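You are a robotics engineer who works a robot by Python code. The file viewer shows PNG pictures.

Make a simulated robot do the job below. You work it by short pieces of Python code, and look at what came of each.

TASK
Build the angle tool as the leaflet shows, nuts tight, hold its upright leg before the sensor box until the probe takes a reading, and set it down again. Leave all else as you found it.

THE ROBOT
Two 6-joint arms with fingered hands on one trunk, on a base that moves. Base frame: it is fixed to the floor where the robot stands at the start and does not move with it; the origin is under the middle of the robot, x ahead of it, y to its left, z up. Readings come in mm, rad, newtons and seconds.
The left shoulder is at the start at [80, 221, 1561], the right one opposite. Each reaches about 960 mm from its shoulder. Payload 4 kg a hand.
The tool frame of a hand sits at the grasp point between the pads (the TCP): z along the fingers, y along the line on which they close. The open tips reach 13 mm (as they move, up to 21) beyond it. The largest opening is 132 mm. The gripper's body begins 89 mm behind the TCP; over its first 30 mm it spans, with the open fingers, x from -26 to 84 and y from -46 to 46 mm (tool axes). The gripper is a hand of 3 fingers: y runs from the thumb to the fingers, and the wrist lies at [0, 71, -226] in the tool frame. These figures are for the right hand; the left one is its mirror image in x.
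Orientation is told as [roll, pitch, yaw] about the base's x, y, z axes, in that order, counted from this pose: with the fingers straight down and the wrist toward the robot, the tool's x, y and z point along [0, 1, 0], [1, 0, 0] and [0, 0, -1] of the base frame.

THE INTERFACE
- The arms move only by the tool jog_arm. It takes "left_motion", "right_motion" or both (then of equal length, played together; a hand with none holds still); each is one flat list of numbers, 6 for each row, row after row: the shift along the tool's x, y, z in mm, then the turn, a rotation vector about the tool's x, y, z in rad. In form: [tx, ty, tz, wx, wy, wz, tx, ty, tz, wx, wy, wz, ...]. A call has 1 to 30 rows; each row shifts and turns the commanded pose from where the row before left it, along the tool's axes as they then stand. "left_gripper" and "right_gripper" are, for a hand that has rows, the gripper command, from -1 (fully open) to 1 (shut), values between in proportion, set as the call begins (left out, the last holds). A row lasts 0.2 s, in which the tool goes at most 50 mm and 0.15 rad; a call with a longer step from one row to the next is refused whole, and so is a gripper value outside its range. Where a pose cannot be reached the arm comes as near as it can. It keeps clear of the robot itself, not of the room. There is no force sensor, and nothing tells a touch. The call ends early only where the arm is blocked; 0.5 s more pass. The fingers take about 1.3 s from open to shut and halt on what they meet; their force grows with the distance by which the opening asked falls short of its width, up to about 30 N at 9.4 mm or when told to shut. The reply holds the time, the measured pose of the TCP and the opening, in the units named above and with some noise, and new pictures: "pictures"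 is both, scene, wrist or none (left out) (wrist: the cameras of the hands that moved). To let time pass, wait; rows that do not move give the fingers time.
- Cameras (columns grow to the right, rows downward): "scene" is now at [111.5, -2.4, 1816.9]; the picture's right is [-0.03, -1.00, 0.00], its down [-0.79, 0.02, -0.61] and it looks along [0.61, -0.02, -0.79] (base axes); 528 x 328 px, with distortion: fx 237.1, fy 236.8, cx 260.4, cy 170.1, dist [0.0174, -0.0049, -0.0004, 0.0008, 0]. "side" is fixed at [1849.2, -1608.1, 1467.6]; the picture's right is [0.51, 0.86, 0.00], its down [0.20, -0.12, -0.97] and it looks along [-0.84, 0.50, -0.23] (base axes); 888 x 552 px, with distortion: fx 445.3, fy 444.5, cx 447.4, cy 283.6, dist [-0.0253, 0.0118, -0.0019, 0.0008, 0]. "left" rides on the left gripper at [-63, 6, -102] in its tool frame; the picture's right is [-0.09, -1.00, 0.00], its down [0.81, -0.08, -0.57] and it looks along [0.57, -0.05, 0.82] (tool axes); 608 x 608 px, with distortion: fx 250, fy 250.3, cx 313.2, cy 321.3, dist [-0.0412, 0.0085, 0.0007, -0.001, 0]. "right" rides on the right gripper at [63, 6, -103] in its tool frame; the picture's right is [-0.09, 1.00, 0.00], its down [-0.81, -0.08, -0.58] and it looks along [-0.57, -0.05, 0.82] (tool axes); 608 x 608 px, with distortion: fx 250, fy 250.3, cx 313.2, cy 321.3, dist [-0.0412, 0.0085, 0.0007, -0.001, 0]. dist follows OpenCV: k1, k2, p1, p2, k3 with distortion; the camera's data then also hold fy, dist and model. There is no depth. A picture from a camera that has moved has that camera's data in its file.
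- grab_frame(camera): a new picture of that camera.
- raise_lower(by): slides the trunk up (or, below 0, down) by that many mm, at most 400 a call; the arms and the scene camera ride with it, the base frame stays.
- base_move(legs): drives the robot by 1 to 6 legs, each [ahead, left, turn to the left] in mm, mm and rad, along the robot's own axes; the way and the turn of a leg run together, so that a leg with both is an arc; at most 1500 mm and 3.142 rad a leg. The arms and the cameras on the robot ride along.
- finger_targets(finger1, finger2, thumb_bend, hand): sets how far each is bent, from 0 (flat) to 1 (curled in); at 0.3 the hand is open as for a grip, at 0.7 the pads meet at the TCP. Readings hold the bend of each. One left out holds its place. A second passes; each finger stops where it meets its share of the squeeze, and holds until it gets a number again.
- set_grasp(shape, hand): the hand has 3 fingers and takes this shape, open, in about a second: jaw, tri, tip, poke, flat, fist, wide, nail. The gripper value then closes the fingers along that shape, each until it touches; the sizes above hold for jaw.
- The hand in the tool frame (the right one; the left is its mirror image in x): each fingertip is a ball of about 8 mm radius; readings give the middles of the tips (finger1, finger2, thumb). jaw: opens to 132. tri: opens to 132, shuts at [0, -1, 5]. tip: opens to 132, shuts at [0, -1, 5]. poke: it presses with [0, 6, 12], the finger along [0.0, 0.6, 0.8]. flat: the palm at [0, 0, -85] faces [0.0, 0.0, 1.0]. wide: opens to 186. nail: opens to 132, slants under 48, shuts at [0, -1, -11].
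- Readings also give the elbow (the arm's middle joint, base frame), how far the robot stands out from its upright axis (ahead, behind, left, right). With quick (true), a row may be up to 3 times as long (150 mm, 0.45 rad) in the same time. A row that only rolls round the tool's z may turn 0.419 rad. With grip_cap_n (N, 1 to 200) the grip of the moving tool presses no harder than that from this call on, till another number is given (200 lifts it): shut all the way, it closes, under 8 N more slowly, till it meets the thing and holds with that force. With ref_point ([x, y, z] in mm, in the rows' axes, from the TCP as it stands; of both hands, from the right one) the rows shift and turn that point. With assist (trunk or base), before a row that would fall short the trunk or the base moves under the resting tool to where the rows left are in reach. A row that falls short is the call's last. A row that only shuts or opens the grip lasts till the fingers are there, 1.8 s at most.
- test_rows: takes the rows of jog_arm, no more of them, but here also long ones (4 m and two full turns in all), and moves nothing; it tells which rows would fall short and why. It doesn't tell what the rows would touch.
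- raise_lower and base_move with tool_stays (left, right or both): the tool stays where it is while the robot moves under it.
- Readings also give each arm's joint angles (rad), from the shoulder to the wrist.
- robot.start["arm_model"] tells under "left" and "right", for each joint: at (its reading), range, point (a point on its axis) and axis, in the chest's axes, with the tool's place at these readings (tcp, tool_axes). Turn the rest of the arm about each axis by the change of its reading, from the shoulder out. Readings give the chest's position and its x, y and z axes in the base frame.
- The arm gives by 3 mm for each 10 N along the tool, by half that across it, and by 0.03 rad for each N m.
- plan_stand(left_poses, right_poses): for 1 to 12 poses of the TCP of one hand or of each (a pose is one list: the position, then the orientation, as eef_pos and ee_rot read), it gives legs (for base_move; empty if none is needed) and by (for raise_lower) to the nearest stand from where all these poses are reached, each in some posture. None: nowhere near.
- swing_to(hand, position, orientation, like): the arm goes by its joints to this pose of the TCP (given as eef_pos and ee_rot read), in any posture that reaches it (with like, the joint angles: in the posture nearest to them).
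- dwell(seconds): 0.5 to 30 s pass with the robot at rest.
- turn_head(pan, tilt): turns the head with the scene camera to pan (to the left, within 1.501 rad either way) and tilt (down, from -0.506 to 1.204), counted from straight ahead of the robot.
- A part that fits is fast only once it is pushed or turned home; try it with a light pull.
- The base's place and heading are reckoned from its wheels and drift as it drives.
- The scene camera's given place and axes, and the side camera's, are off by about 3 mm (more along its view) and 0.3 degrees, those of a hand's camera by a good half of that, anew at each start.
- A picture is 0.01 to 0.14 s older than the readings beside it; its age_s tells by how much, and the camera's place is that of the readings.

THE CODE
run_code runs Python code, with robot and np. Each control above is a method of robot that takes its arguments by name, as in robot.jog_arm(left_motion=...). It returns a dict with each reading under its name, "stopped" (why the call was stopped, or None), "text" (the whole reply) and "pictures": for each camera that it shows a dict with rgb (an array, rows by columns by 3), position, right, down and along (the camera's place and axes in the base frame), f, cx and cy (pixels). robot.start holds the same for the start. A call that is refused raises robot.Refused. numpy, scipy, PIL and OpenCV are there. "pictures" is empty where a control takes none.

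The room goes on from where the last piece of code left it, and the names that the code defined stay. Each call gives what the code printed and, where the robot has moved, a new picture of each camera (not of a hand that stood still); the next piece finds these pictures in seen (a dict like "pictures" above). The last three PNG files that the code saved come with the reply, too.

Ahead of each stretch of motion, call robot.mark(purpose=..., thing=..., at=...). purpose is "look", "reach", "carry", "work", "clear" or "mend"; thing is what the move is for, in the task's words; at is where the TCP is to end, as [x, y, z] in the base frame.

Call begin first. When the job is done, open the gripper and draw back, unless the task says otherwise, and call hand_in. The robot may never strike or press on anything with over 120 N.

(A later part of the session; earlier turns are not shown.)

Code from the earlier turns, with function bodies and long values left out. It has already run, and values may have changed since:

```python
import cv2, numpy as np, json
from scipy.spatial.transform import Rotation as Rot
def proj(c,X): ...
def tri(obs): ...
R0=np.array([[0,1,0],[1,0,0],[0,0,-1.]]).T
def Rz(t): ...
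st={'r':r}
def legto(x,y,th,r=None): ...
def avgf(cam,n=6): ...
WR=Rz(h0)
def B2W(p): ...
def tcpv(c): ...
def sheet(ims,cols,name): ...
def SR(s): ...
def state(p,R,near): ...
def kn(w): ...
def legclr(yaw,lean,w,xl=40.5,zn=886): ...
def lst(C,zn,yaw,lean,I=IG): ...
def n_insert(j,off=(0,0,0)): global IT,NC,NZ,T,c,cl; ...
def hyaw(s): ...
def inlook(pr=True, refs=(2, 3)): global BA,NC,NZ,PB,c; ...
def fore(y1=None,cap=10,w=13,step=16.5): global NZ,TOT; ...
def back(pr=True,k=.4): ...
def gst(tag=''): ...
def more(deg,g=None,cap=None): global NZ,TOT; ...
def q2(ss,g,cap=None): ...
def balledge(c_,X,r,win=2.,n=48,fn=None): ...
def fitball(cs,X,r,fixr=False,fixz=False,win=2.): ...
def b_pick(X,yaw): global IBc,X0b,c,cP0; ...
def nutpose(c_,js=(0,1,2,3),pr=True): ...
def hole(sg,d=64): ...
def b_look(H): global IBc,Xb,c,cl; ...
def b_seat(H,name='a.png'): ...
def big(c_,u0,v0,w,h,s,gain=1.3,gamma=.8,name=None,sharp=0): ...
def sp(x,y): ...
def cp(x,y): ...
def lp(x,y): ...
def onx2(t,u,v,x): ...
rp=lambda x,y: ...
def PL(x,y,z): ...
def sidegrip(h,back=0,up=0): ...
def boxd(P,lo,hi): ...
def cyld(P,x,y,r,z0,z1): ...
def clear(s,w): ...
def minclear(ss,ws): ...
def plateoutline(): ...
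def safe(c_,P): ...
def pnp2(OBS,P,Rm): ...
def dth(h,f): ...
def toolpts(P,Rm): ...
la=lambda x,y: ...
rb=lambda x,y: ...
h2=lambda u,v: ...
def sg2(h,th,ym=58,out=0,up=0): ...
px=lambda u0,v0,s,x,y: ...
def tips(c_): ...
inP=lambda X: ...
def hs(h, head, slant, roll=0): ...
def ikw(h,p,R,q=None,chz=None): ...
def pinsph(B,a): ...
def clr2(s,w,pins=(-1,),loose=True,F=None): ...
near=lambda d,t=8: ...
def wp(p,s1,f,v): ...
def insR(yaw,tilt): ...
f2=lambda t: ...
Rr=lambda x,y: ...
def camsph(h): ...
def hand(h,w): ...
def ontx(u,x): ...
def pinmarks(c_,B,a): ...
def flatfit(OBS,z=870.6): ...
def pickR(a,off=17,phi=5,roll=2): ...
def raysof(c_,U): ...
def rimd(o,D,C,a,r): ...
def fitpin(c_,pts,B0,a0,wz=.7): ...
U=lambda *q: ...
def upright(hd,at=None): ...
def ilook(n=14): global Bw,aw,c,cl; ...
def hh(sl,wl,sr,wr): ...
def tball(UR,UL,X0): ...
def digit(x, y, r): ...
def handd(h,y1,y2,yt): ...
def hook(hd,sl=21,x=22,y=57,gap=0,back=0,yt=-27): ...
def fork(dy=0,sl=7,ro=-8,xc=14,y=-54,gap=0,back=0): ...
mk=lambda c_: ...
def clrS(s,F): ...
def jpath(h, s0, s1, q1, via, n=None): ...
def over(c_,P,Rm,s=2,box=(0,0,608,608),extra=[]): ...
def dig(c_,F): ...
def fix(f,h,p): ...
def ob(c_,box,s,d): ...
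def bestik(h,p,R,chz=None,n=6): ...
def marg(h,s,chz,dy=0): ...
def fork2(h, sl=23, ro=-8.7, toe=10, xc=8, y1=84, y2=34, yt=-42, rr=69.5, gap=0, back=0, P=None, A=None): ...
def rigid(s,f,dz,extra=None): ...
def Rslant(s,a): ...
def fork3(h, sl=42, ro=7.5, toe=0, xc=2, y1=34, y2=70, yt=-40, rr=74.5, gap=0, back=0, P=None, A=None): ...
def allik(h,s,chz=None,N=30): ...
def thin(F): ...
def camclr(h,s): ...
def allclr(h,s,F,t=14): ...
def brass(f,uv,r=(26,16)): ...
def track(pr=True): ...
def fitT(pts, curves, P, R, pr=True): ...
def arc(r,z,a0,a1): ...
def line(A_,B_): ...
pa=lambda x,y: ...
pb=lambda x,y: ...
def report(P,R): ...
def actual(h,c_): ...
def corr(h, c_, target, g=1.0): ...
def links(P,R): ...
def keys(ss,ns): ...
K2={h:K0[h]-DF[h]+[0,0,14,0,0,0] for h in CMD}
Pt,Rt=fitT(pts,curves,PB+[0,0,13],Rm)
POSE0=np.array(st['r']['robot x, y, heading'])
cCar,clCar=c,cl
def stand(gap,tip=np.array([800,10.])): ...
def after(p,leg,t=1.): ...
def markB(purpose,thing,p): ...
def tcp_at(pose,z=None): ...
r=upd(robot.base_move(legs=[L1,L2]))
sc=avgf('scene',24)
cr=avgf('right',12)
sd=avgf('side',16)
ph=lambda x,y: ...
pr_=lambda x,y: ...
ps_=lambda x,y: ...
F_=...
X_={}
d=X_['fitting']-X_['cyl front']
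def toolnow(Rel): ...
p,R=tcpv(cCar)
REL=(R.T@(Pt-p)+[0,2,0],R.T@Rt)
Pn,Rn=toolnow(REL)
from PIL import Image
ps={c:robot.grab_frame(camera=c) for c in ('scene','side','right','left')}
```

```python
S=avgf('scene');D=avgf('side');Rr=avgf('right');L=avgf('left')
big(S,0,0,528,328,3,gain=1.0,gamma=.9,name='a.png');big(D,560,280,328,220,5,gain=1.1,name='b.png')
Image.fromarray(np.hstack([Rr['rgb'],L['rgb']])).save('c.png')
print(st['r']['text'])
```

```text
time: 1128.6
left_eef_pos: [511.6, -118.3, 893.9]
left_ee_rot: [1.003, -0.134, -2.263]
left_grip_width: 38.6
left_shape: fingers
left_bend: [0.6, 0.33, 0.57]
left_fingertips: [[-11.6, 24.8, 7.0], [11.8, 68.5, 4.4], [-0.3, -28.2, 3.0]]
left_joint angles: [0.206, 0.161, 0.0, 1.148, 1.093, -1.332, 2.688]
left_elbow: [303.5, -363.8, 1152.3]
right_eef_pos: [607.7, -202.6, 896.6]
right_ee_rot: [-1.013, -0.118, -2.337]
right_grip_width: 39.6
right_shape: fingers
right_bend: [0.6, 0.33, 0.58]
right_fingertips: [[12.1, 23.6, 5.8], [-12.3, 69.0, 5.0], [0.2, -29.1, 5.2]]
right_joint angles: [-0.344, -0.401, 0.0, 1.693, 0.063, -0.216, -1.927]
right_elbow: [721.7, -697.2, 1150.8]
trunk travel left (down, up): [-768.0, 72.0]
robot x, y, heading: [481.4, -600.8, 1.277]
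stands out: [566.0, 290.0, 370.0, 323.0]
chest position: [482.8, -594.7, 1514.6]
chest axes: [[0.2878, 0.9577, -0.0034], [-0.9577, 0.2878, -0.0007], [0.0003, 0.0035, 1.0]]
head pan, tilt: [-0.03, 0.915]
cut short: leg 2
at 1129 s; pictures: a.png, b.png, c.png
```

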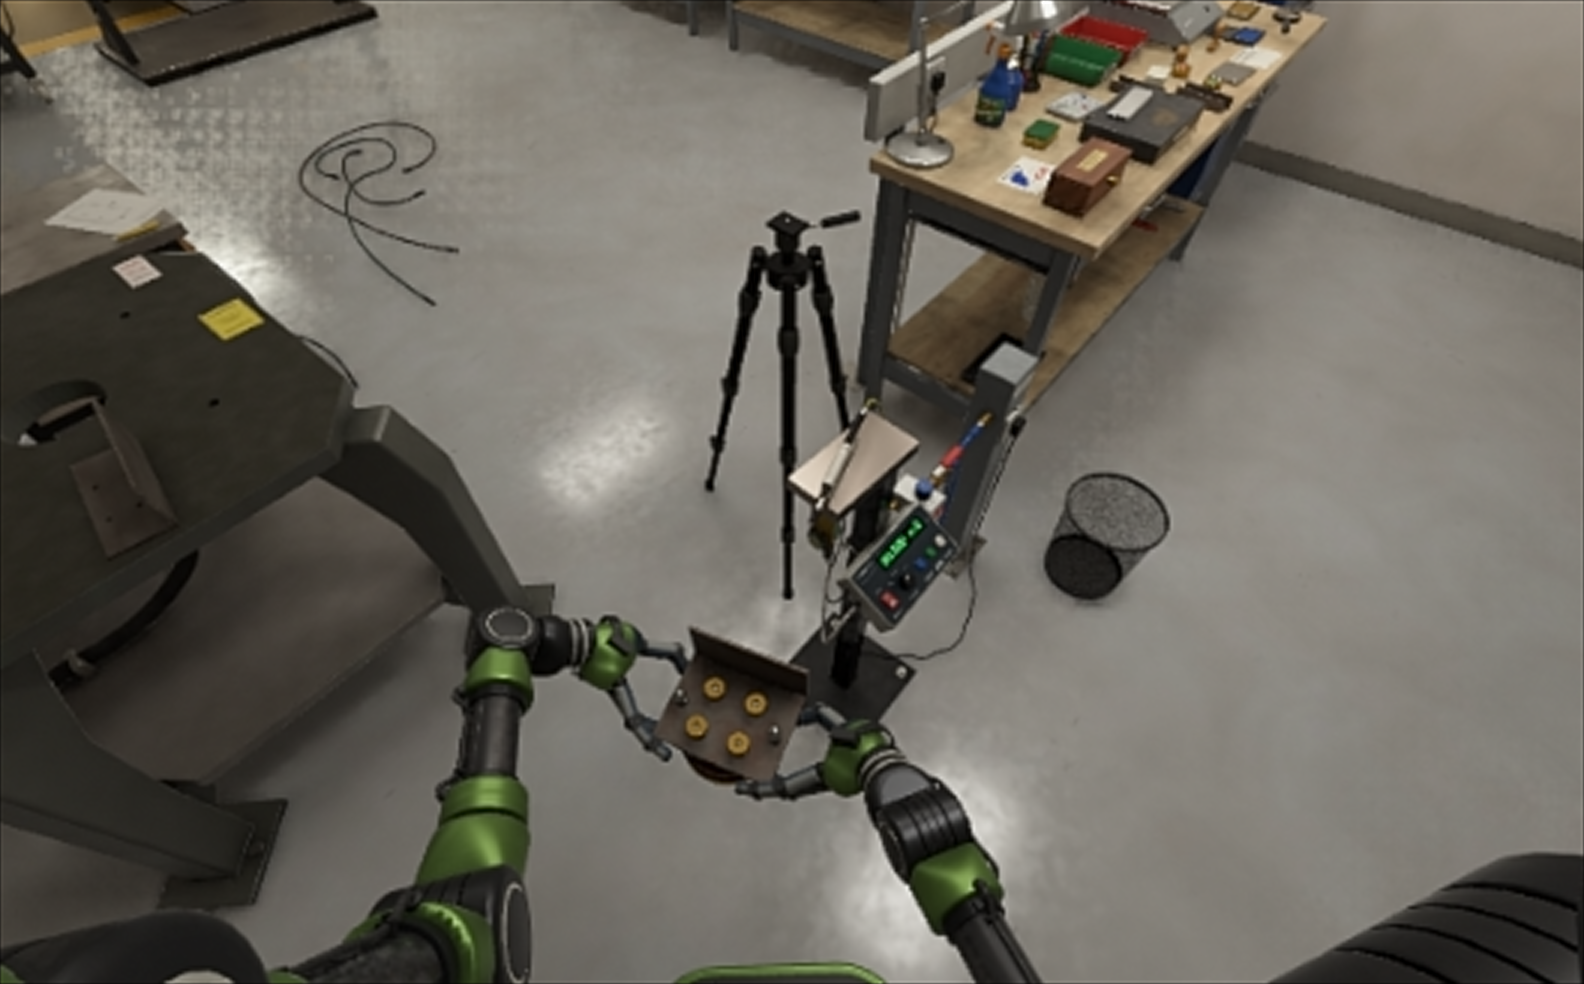

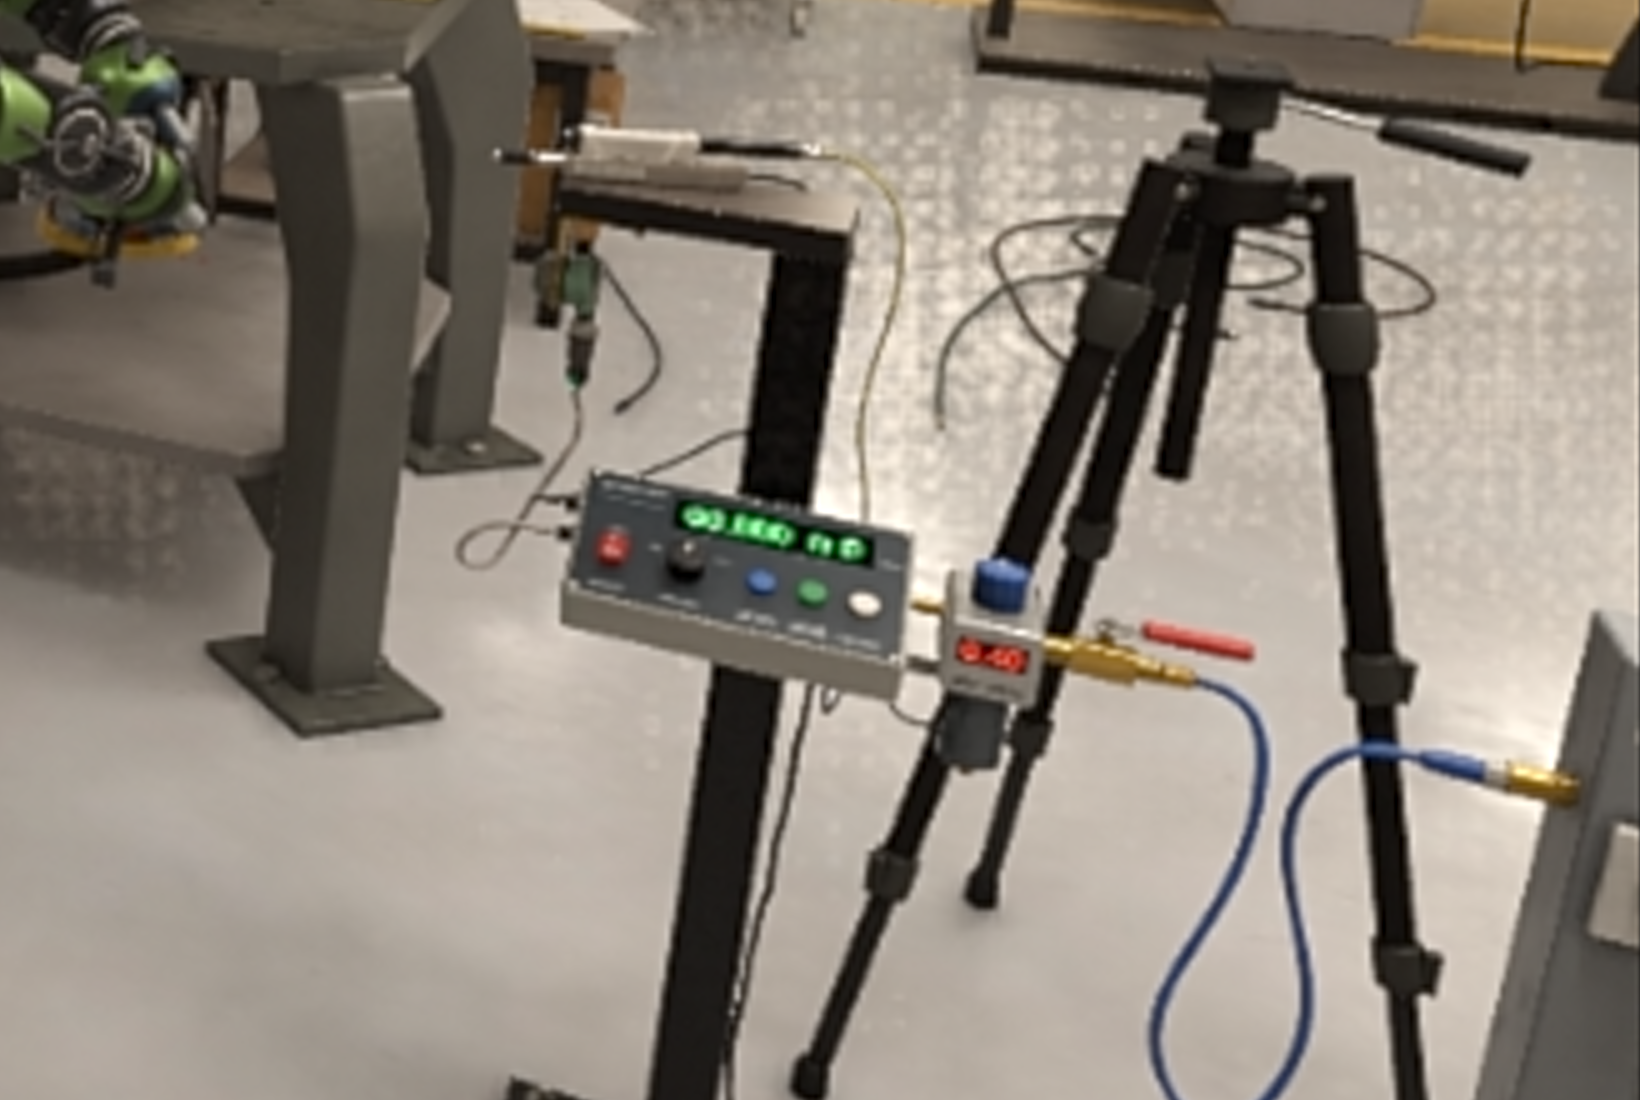

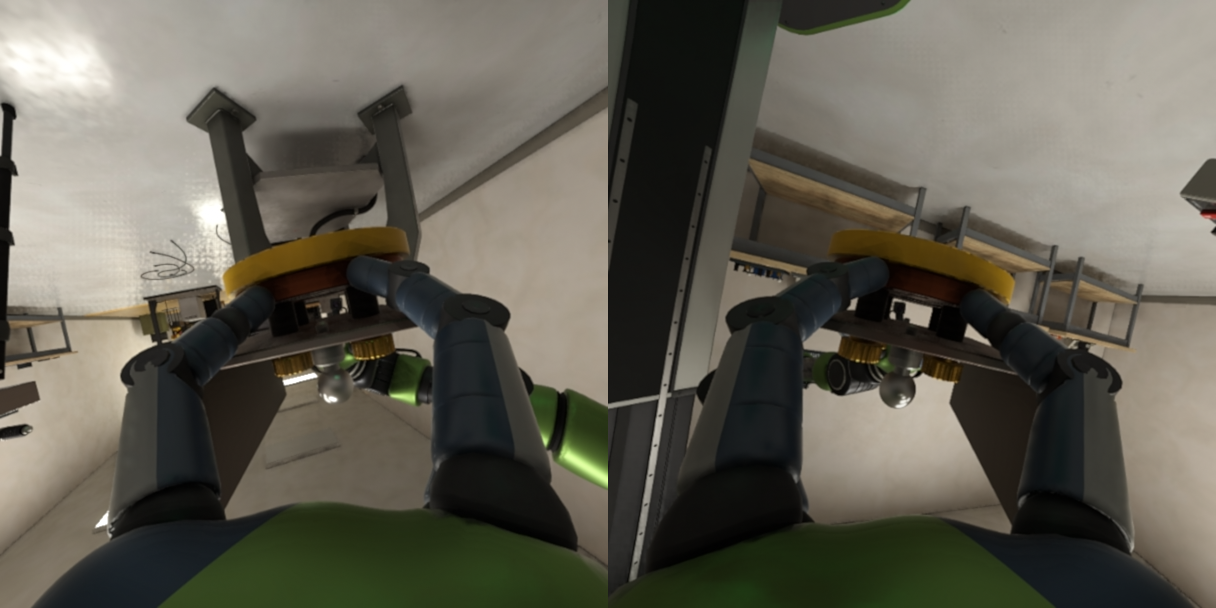

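```python
D=avgf('side',16);S=avgf('scene',16)
big(D,645,292,100,80,14,gain=1.5,gamma=.75,name='a.png',sharp=.8)
big(S,250,125,80,100,12,gain=1.4,gamma=.75,name='b.png',sharp=.8)
s0=robot.start['pictures']['scene'];print(s0['position'],s0['along'],proj(s0,[800,10,953]))
u,v=proj(s0,[800,10,953]);big(s0,int(u)-50,int(v)-45,110,100,11,gain=1.4,gamma=.75,name='c.png',sharp=.5)
```

```text
[ 111.5   -2.4 1816.9] [ 0.61 -0.02 -0.79] [253.21 165.53]
at 1129 s; pictures: a.png, b.png, c.png
```

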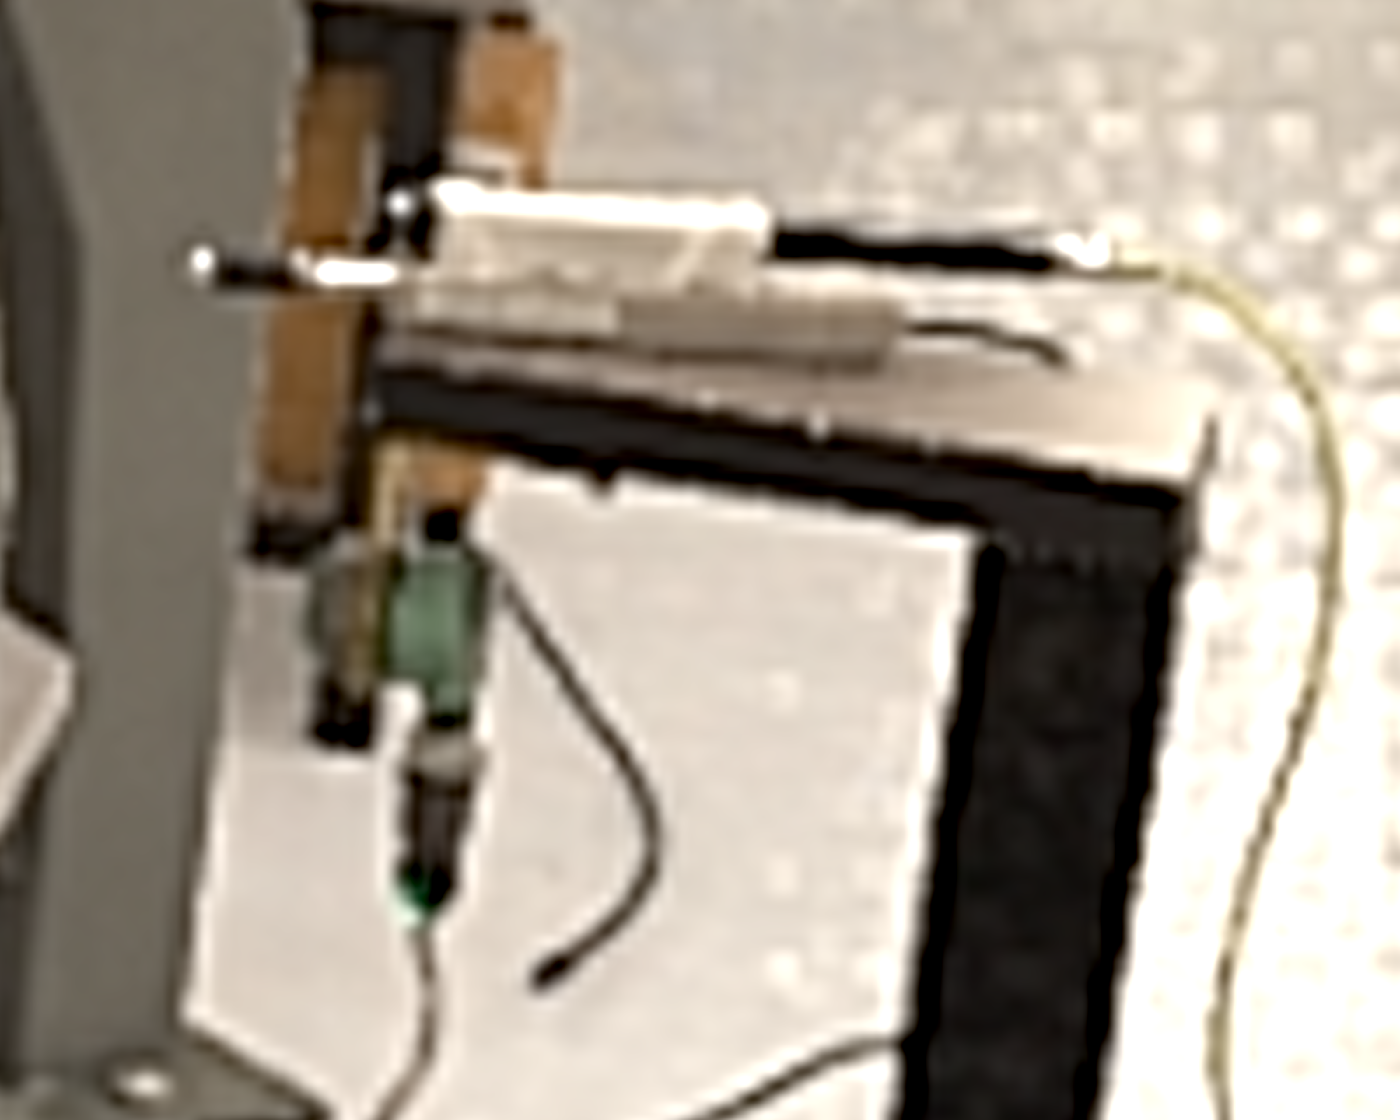

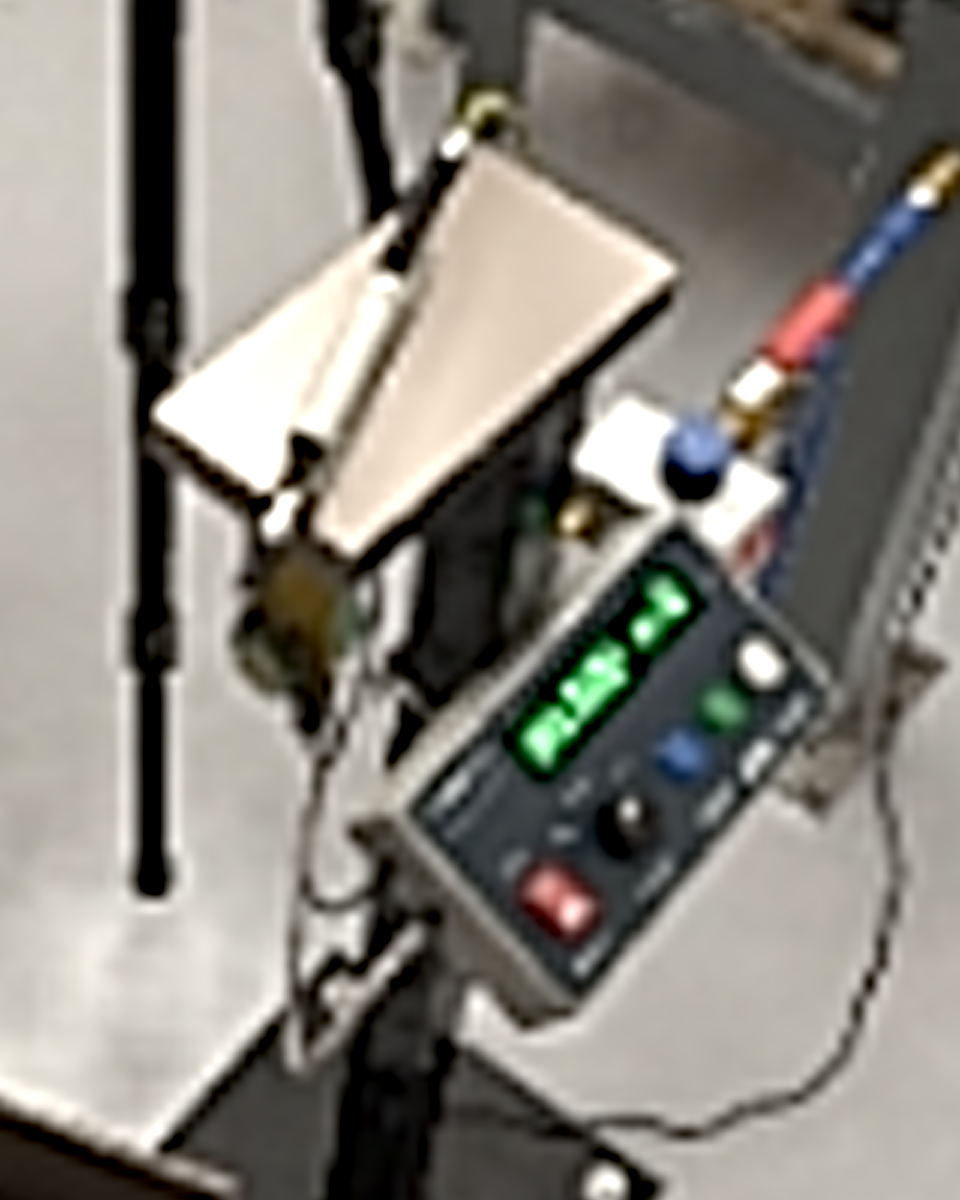

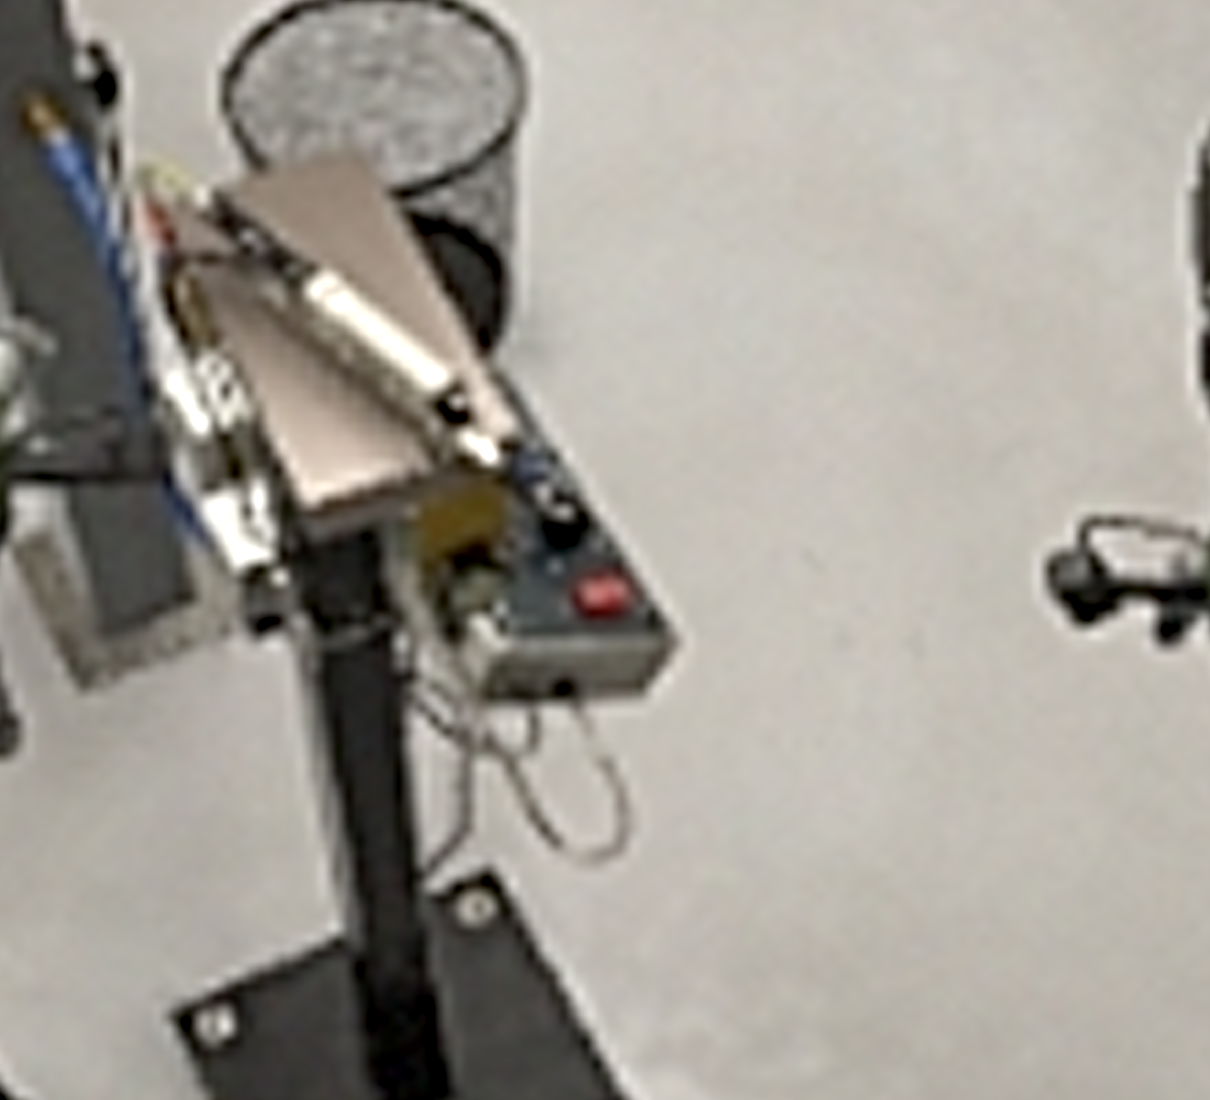

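```python
TIP=np.array([749.4,73.2,956.5]);AX=np.radians(49.);UU=np.array([np.cos(AX),np.sin(AX)]);NN=np.array([-UU[1],UU[0]])
def face():
    P,R=toolnow(REL);return P,R
P,R=face();print(P,R.round(3))
def shift(al,la,purpose='carry',thing='angle tool'):
    p=np.array(st['r']['robot x, y, heading']);d=al*UU+la*NN;q=p+[d[0],d[1],0]
    markB(purpose,thing,tcp_at(q));leg=legto(*q)
    r=robot.base_move(legs=[leg]);st['r']=r;print(leg,r['stopped']);print(r['robot x, y, heading'],r['right_eef_pos'],r['time']);return r
t0=track()
r=shift(130,9)
t1=track();print((t1-t0).round(1))
S=avgf('scene');D=avgf('side');Rr=avgf('right');L=avgf('left')
big(S,190,110,160,160,7,gain=1.2,gamma=.85,name='a.png');big(D,590,280,170,130,8,gain=1.3,name='b.png')
Image.fromarray(np.hstack([Rr['rgb'],L['rgb']])).save('c.png')
```

```text
[ 557.69 -162.19  915.24] [[ 0.66 -0.76 -0.02]
 [ 0.76  0.66 -0.01]
 [ 0.02 -0.01  1.  ]]
[291.3 363.6 373.3 347.5 252.3 350.3 334.  368.6] [551. 707. 795. 658.]
[122.2910943410367, -45.00986830542457, 0.0] None
[560.9, -498.8, 1.281] [687.4, -107.0, 891.8] 1133.6
[276.7 360.3 355.6 343.7 263.2 346.2 344.1 364.6] [589. 738. 709. 594.]
[-14.7  -3.2 -17.7  -3.9  10.9  -4.1  10.1  -4. ]
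at 1134 s; pictures: scene, right, left, side, a.png, b.png, c.png
```

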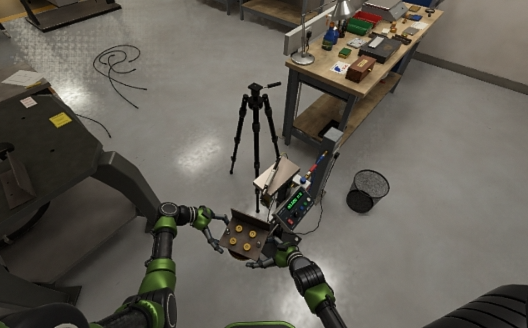

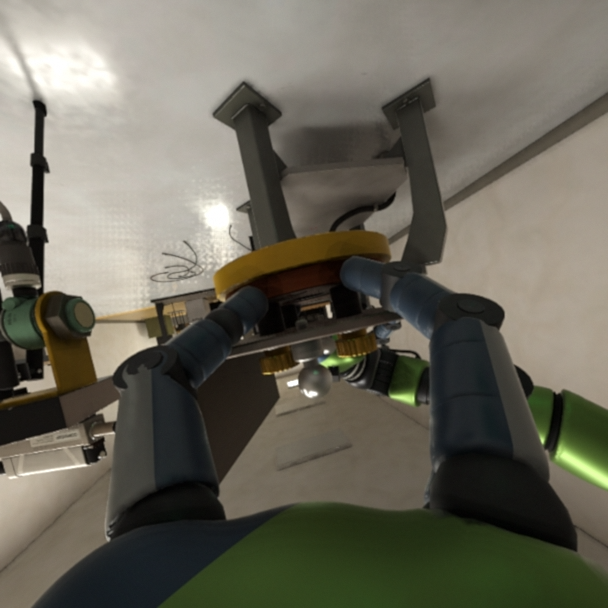

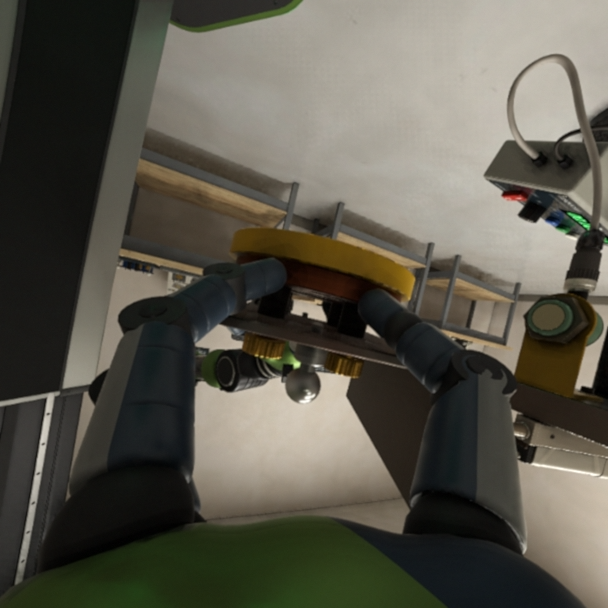

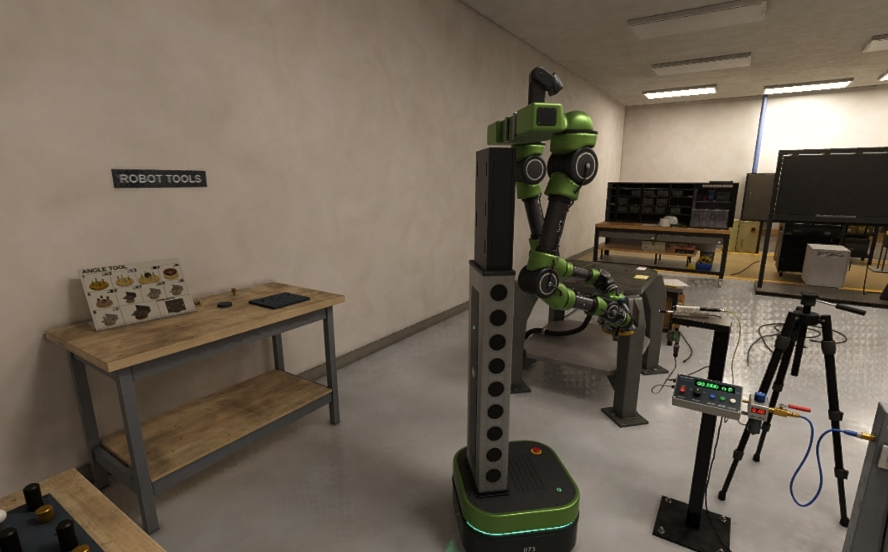

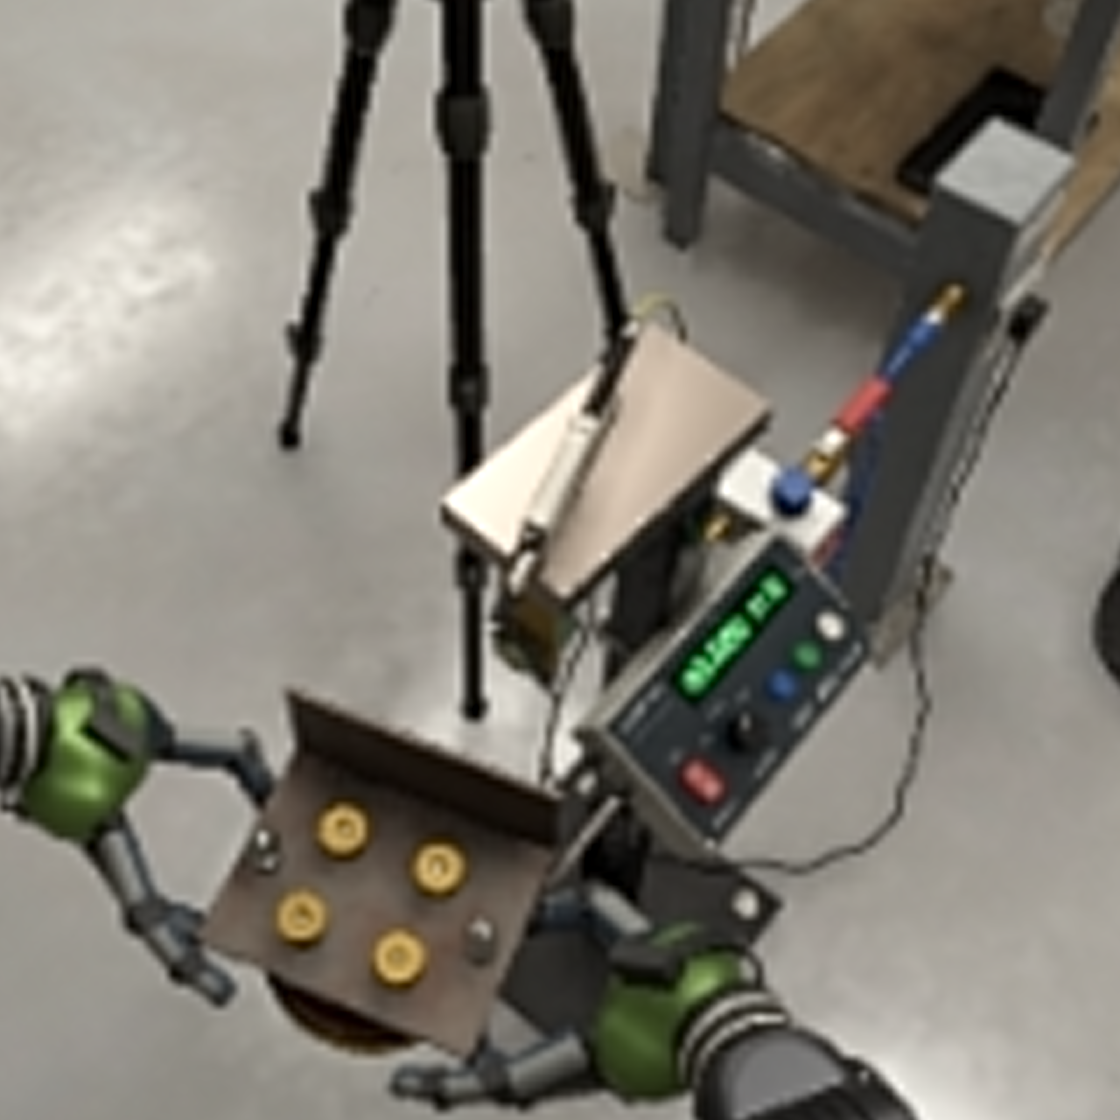

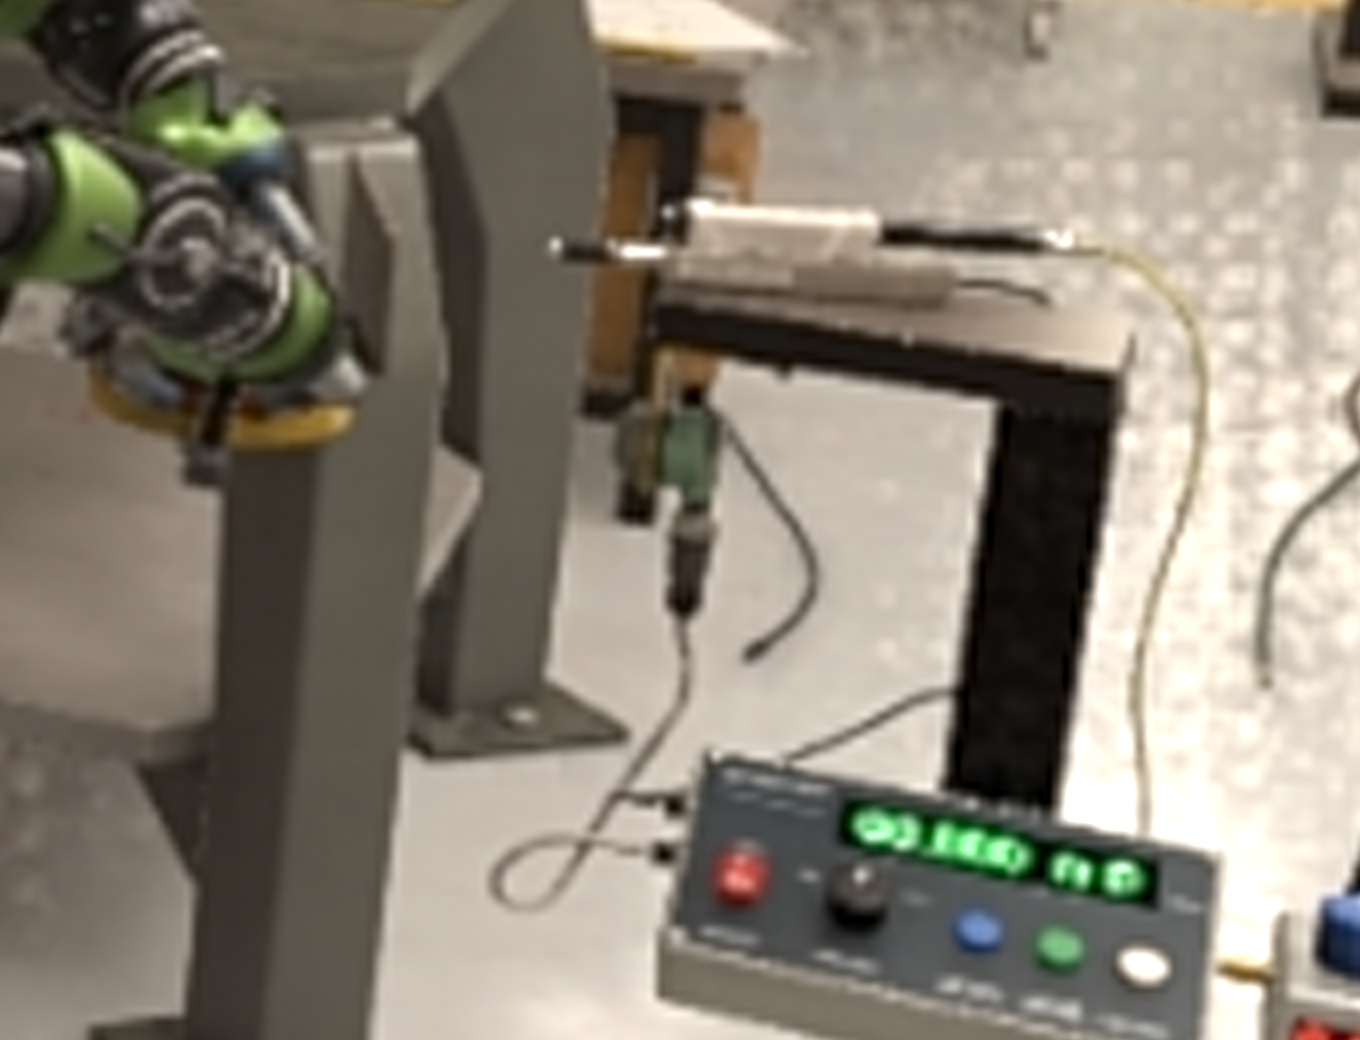

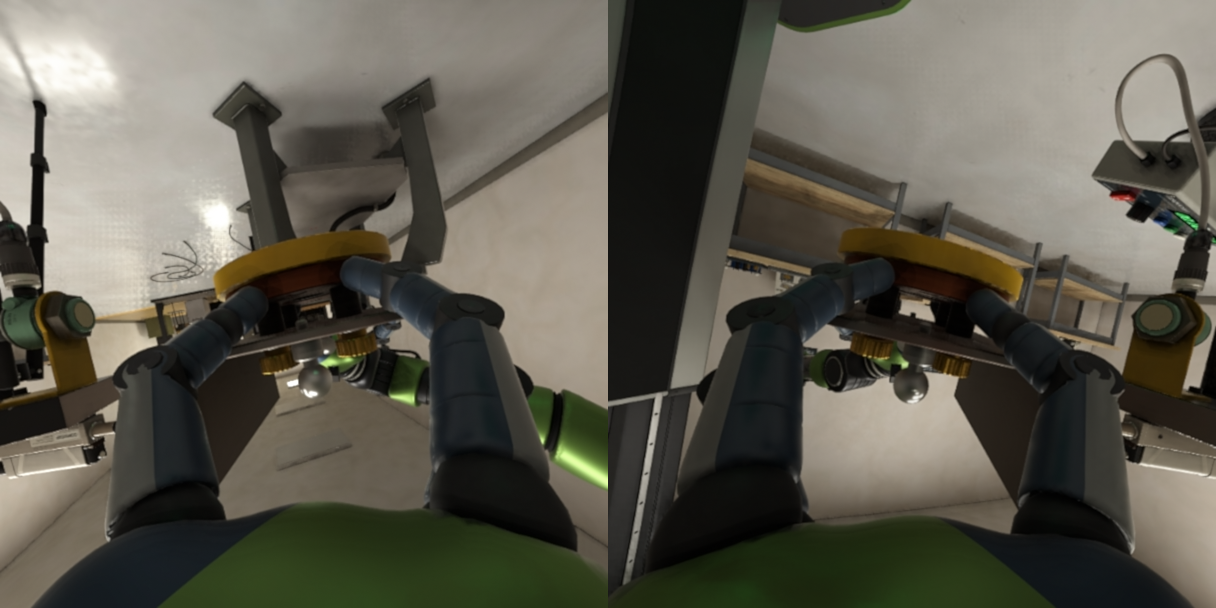

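```python
print(st['r']['text'])
big(Rr,150,200,320,220,5,gain=1.8,gamma=.7,name='a.png');big(L,160,200,320,220,5,gain=1.8,gamma=.7,name='b.png')
```

```text
time: 1133.6
left_eef_pos: [586.3, -14.9, 891.5]
left_ee_rot: [1.006, -0.141, -2.249]
left_grip_width: 39.4
left_shape: fingers
left_bend: [0.62, 0.33, 0.56]
left_fingertips: [[-12.0, 21.2, 5.2], [11.8, 68.5, 4.4], [0.3, -32.1, 4.2]]
left_joint angles: [0.213, 0.168, 0.0, 1.131, 1.091, -1.326, 2.69]
left_elbow: [379.5, -255.3, 1152.6]
right_eef_pos: [687.4, -107.0, 891.8]
right_ee_rot: [-1.008, -0.133, -2.344]
right_grip_width: 40.0
right_shape: fingers
right_bend: [0.62, 0.33, 0.56]
right_fingertips: [[12.1, 21.4, 4.5], [-12.3, 69.0, 5.0], [0.4, -33.4, 3.5]]
right_joint angles: [-0.339, -0.41, 0.0, 1.686, 0.079, -0.218, -1.934]
right_elbow: [802.6, -597.7, 1155.3]
trunk travel left (down, up): [-768.0, 72.0]
robot x, y, heading: [560.9, -498.8, 1.281]
stands out: [565.0, 290.0, 374.0, 324.0]
chest position: [560.6, -493.0, 1515.0]
chest axes: [[0.2881, 0.9576, -0.002], [-0.9576, 0.2881, -0.0006], [0.0, 0.0021, 1.0]]
head pan, tilt: [-0.031, 0.915]
at 1134 s; pictures: a.png, b.png
```

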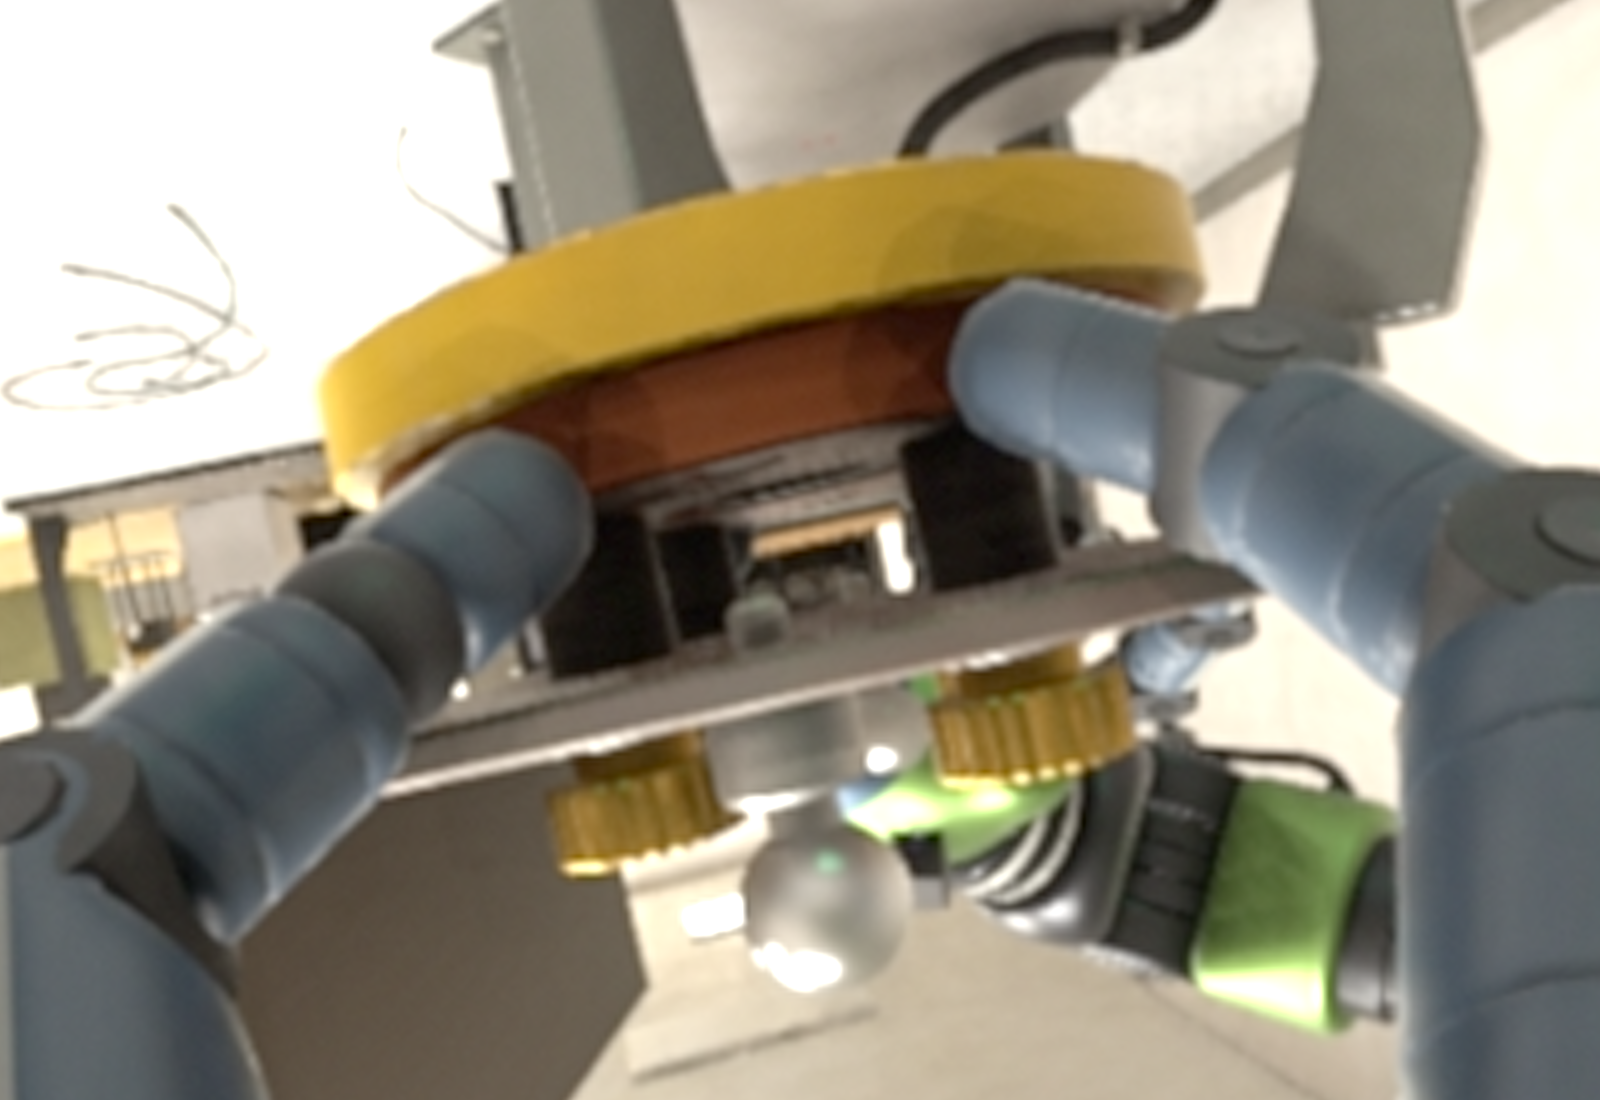

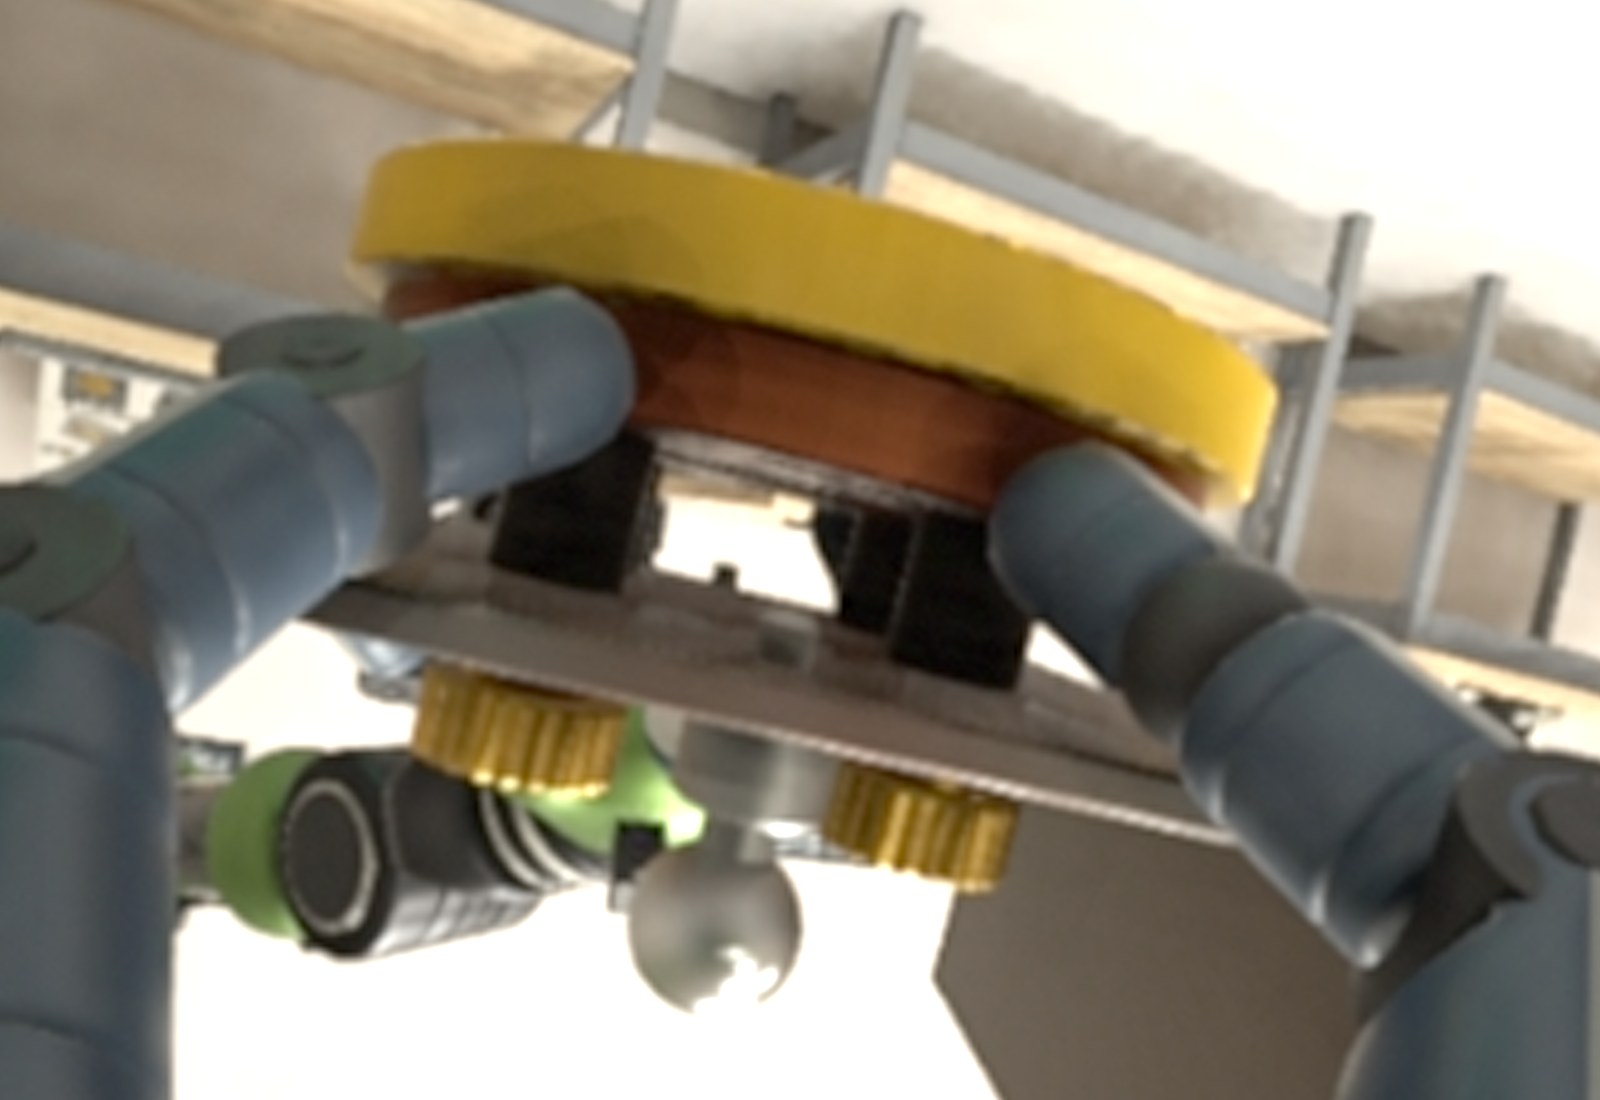

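```python
def asbench(pose,dz):
    # map odometry frame at 'pose' to the W frame as if the robot stood at POSE0 with the trunk lowered by dz
    Rm=Rz(POSE0[2]-pose[2])
    fp=lambda p:B2W(np.r_[POSE0[:2],-dz]+Rm@(np.array(p)-np.r_[pose[:2],0]))
    return fp,WR.T@Rm
def handsW(r,dz=None):
    dz=r['chest position'][2]-1484.8 if dz is None else dz
    fp,Rm=asbench(np.array(r['robot x, y, heading']),dz)
    return {h:state(fp(r[h+'_eef_pos']),Rm@Rot.from_euler('xyz',r[h+'_ee_rot']).as_matrix()@R0,K2[h][3]) for h in ('right','left')}
def camW(c_,r=None):
    r=r or st['r'];fp,Rm=asbench(np.array(r['robot x, y, heading']),r['chest position'][2]-1484.8);c_=dict(c_);c_['position']=fp(c_['position'])
    for k in ('right','down','along'): c_[k]=Rm@c_[k]
    return c_
rprev={'left_eef_pos':[511.6,-118.3,893.9],'left_ee_rot':[1.003,-0.134,-2.263],'right_eef_pos':[607.7,-202.6,896.6],'right_ee_rot':[-1.013,-0.118,-2.337],'robot x, y, heading':[481.4,-600.8,1.277],'chest position':[482.8,-594.7,1514.6]}
Hp=handsW(rprev);Hn=handsW(st['r'])
for h in Hp: print(h,'K2',K2[h],'\n  before',Hp[h],'\n  now',Hn[h])
for h in Hp:
    print(h,'K2-before',K2[h][:3]-Hp[h][:3],np.degrees(Rot.from_matrix(SR(K2[h])@SR(Hp[h]).T).as_rotvec()),'before-now',Hp[h][:3]-Hn[h][:3],np.degrees(Rot.from_matrix(SR(Hp[h])@SR(Hn[h]).T).as_rotvec()))
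c=camW(Rr);cl=camW(L);c['hand']='right';cl['hand']='left'
print(c.keys())
Rt=Rz(np.radians(-24.6));P0=np.array([515.6,49.4,884.75])
Image.fromarray(over(c,P0,Rt,4,(150,200,320,320))).save('a.png');Image.fromarray(over(cl,P0,Rt,4,(160,200,320,320))).save('b.png')
Image.fromarray(over(camW(S),P0,Rt,10,(190,190,110,90))).save('c.png')
```

```text
right K2 [502.63  -3.53 876.45 159.61  57.42 -20.96] 
  before [490.37  -7.49 866.8  159.51  56.14 -19.35] 
  now [484.26 -11.18 861.6  158.38  55.91 -19.34]
left K2 [534.97  94.51 866.55 173.58 -55.32  23.41] 
  before [543.34 108.85 864.1  173.42 -54.56  23.21] 
  now [543.76 111.97 861.3  174.18 -54.86  22.97]
right K2-before [12.26  3.96  9.65] [ 1.24 -0.96 -1.29] before-now [6.11 3.69 5.2 ] [-0.14 -0.89  0.59]
left K2-before [ -8.38 -14.34   2.45] [-0.69  0.24 -0.07] before-now [-0.41 -3.12  2.8 ] [ 0.   -0.44 -0.6 ]
dict_keys(['position', 'right', 'down', 'along', 'f', 'cx', 'cy', 'fy', 'dist', 'model', 'age_s', 'rgb', 'f32', 'hand'])
at 1134 s; pictures: a.png, b.png, c.png
```

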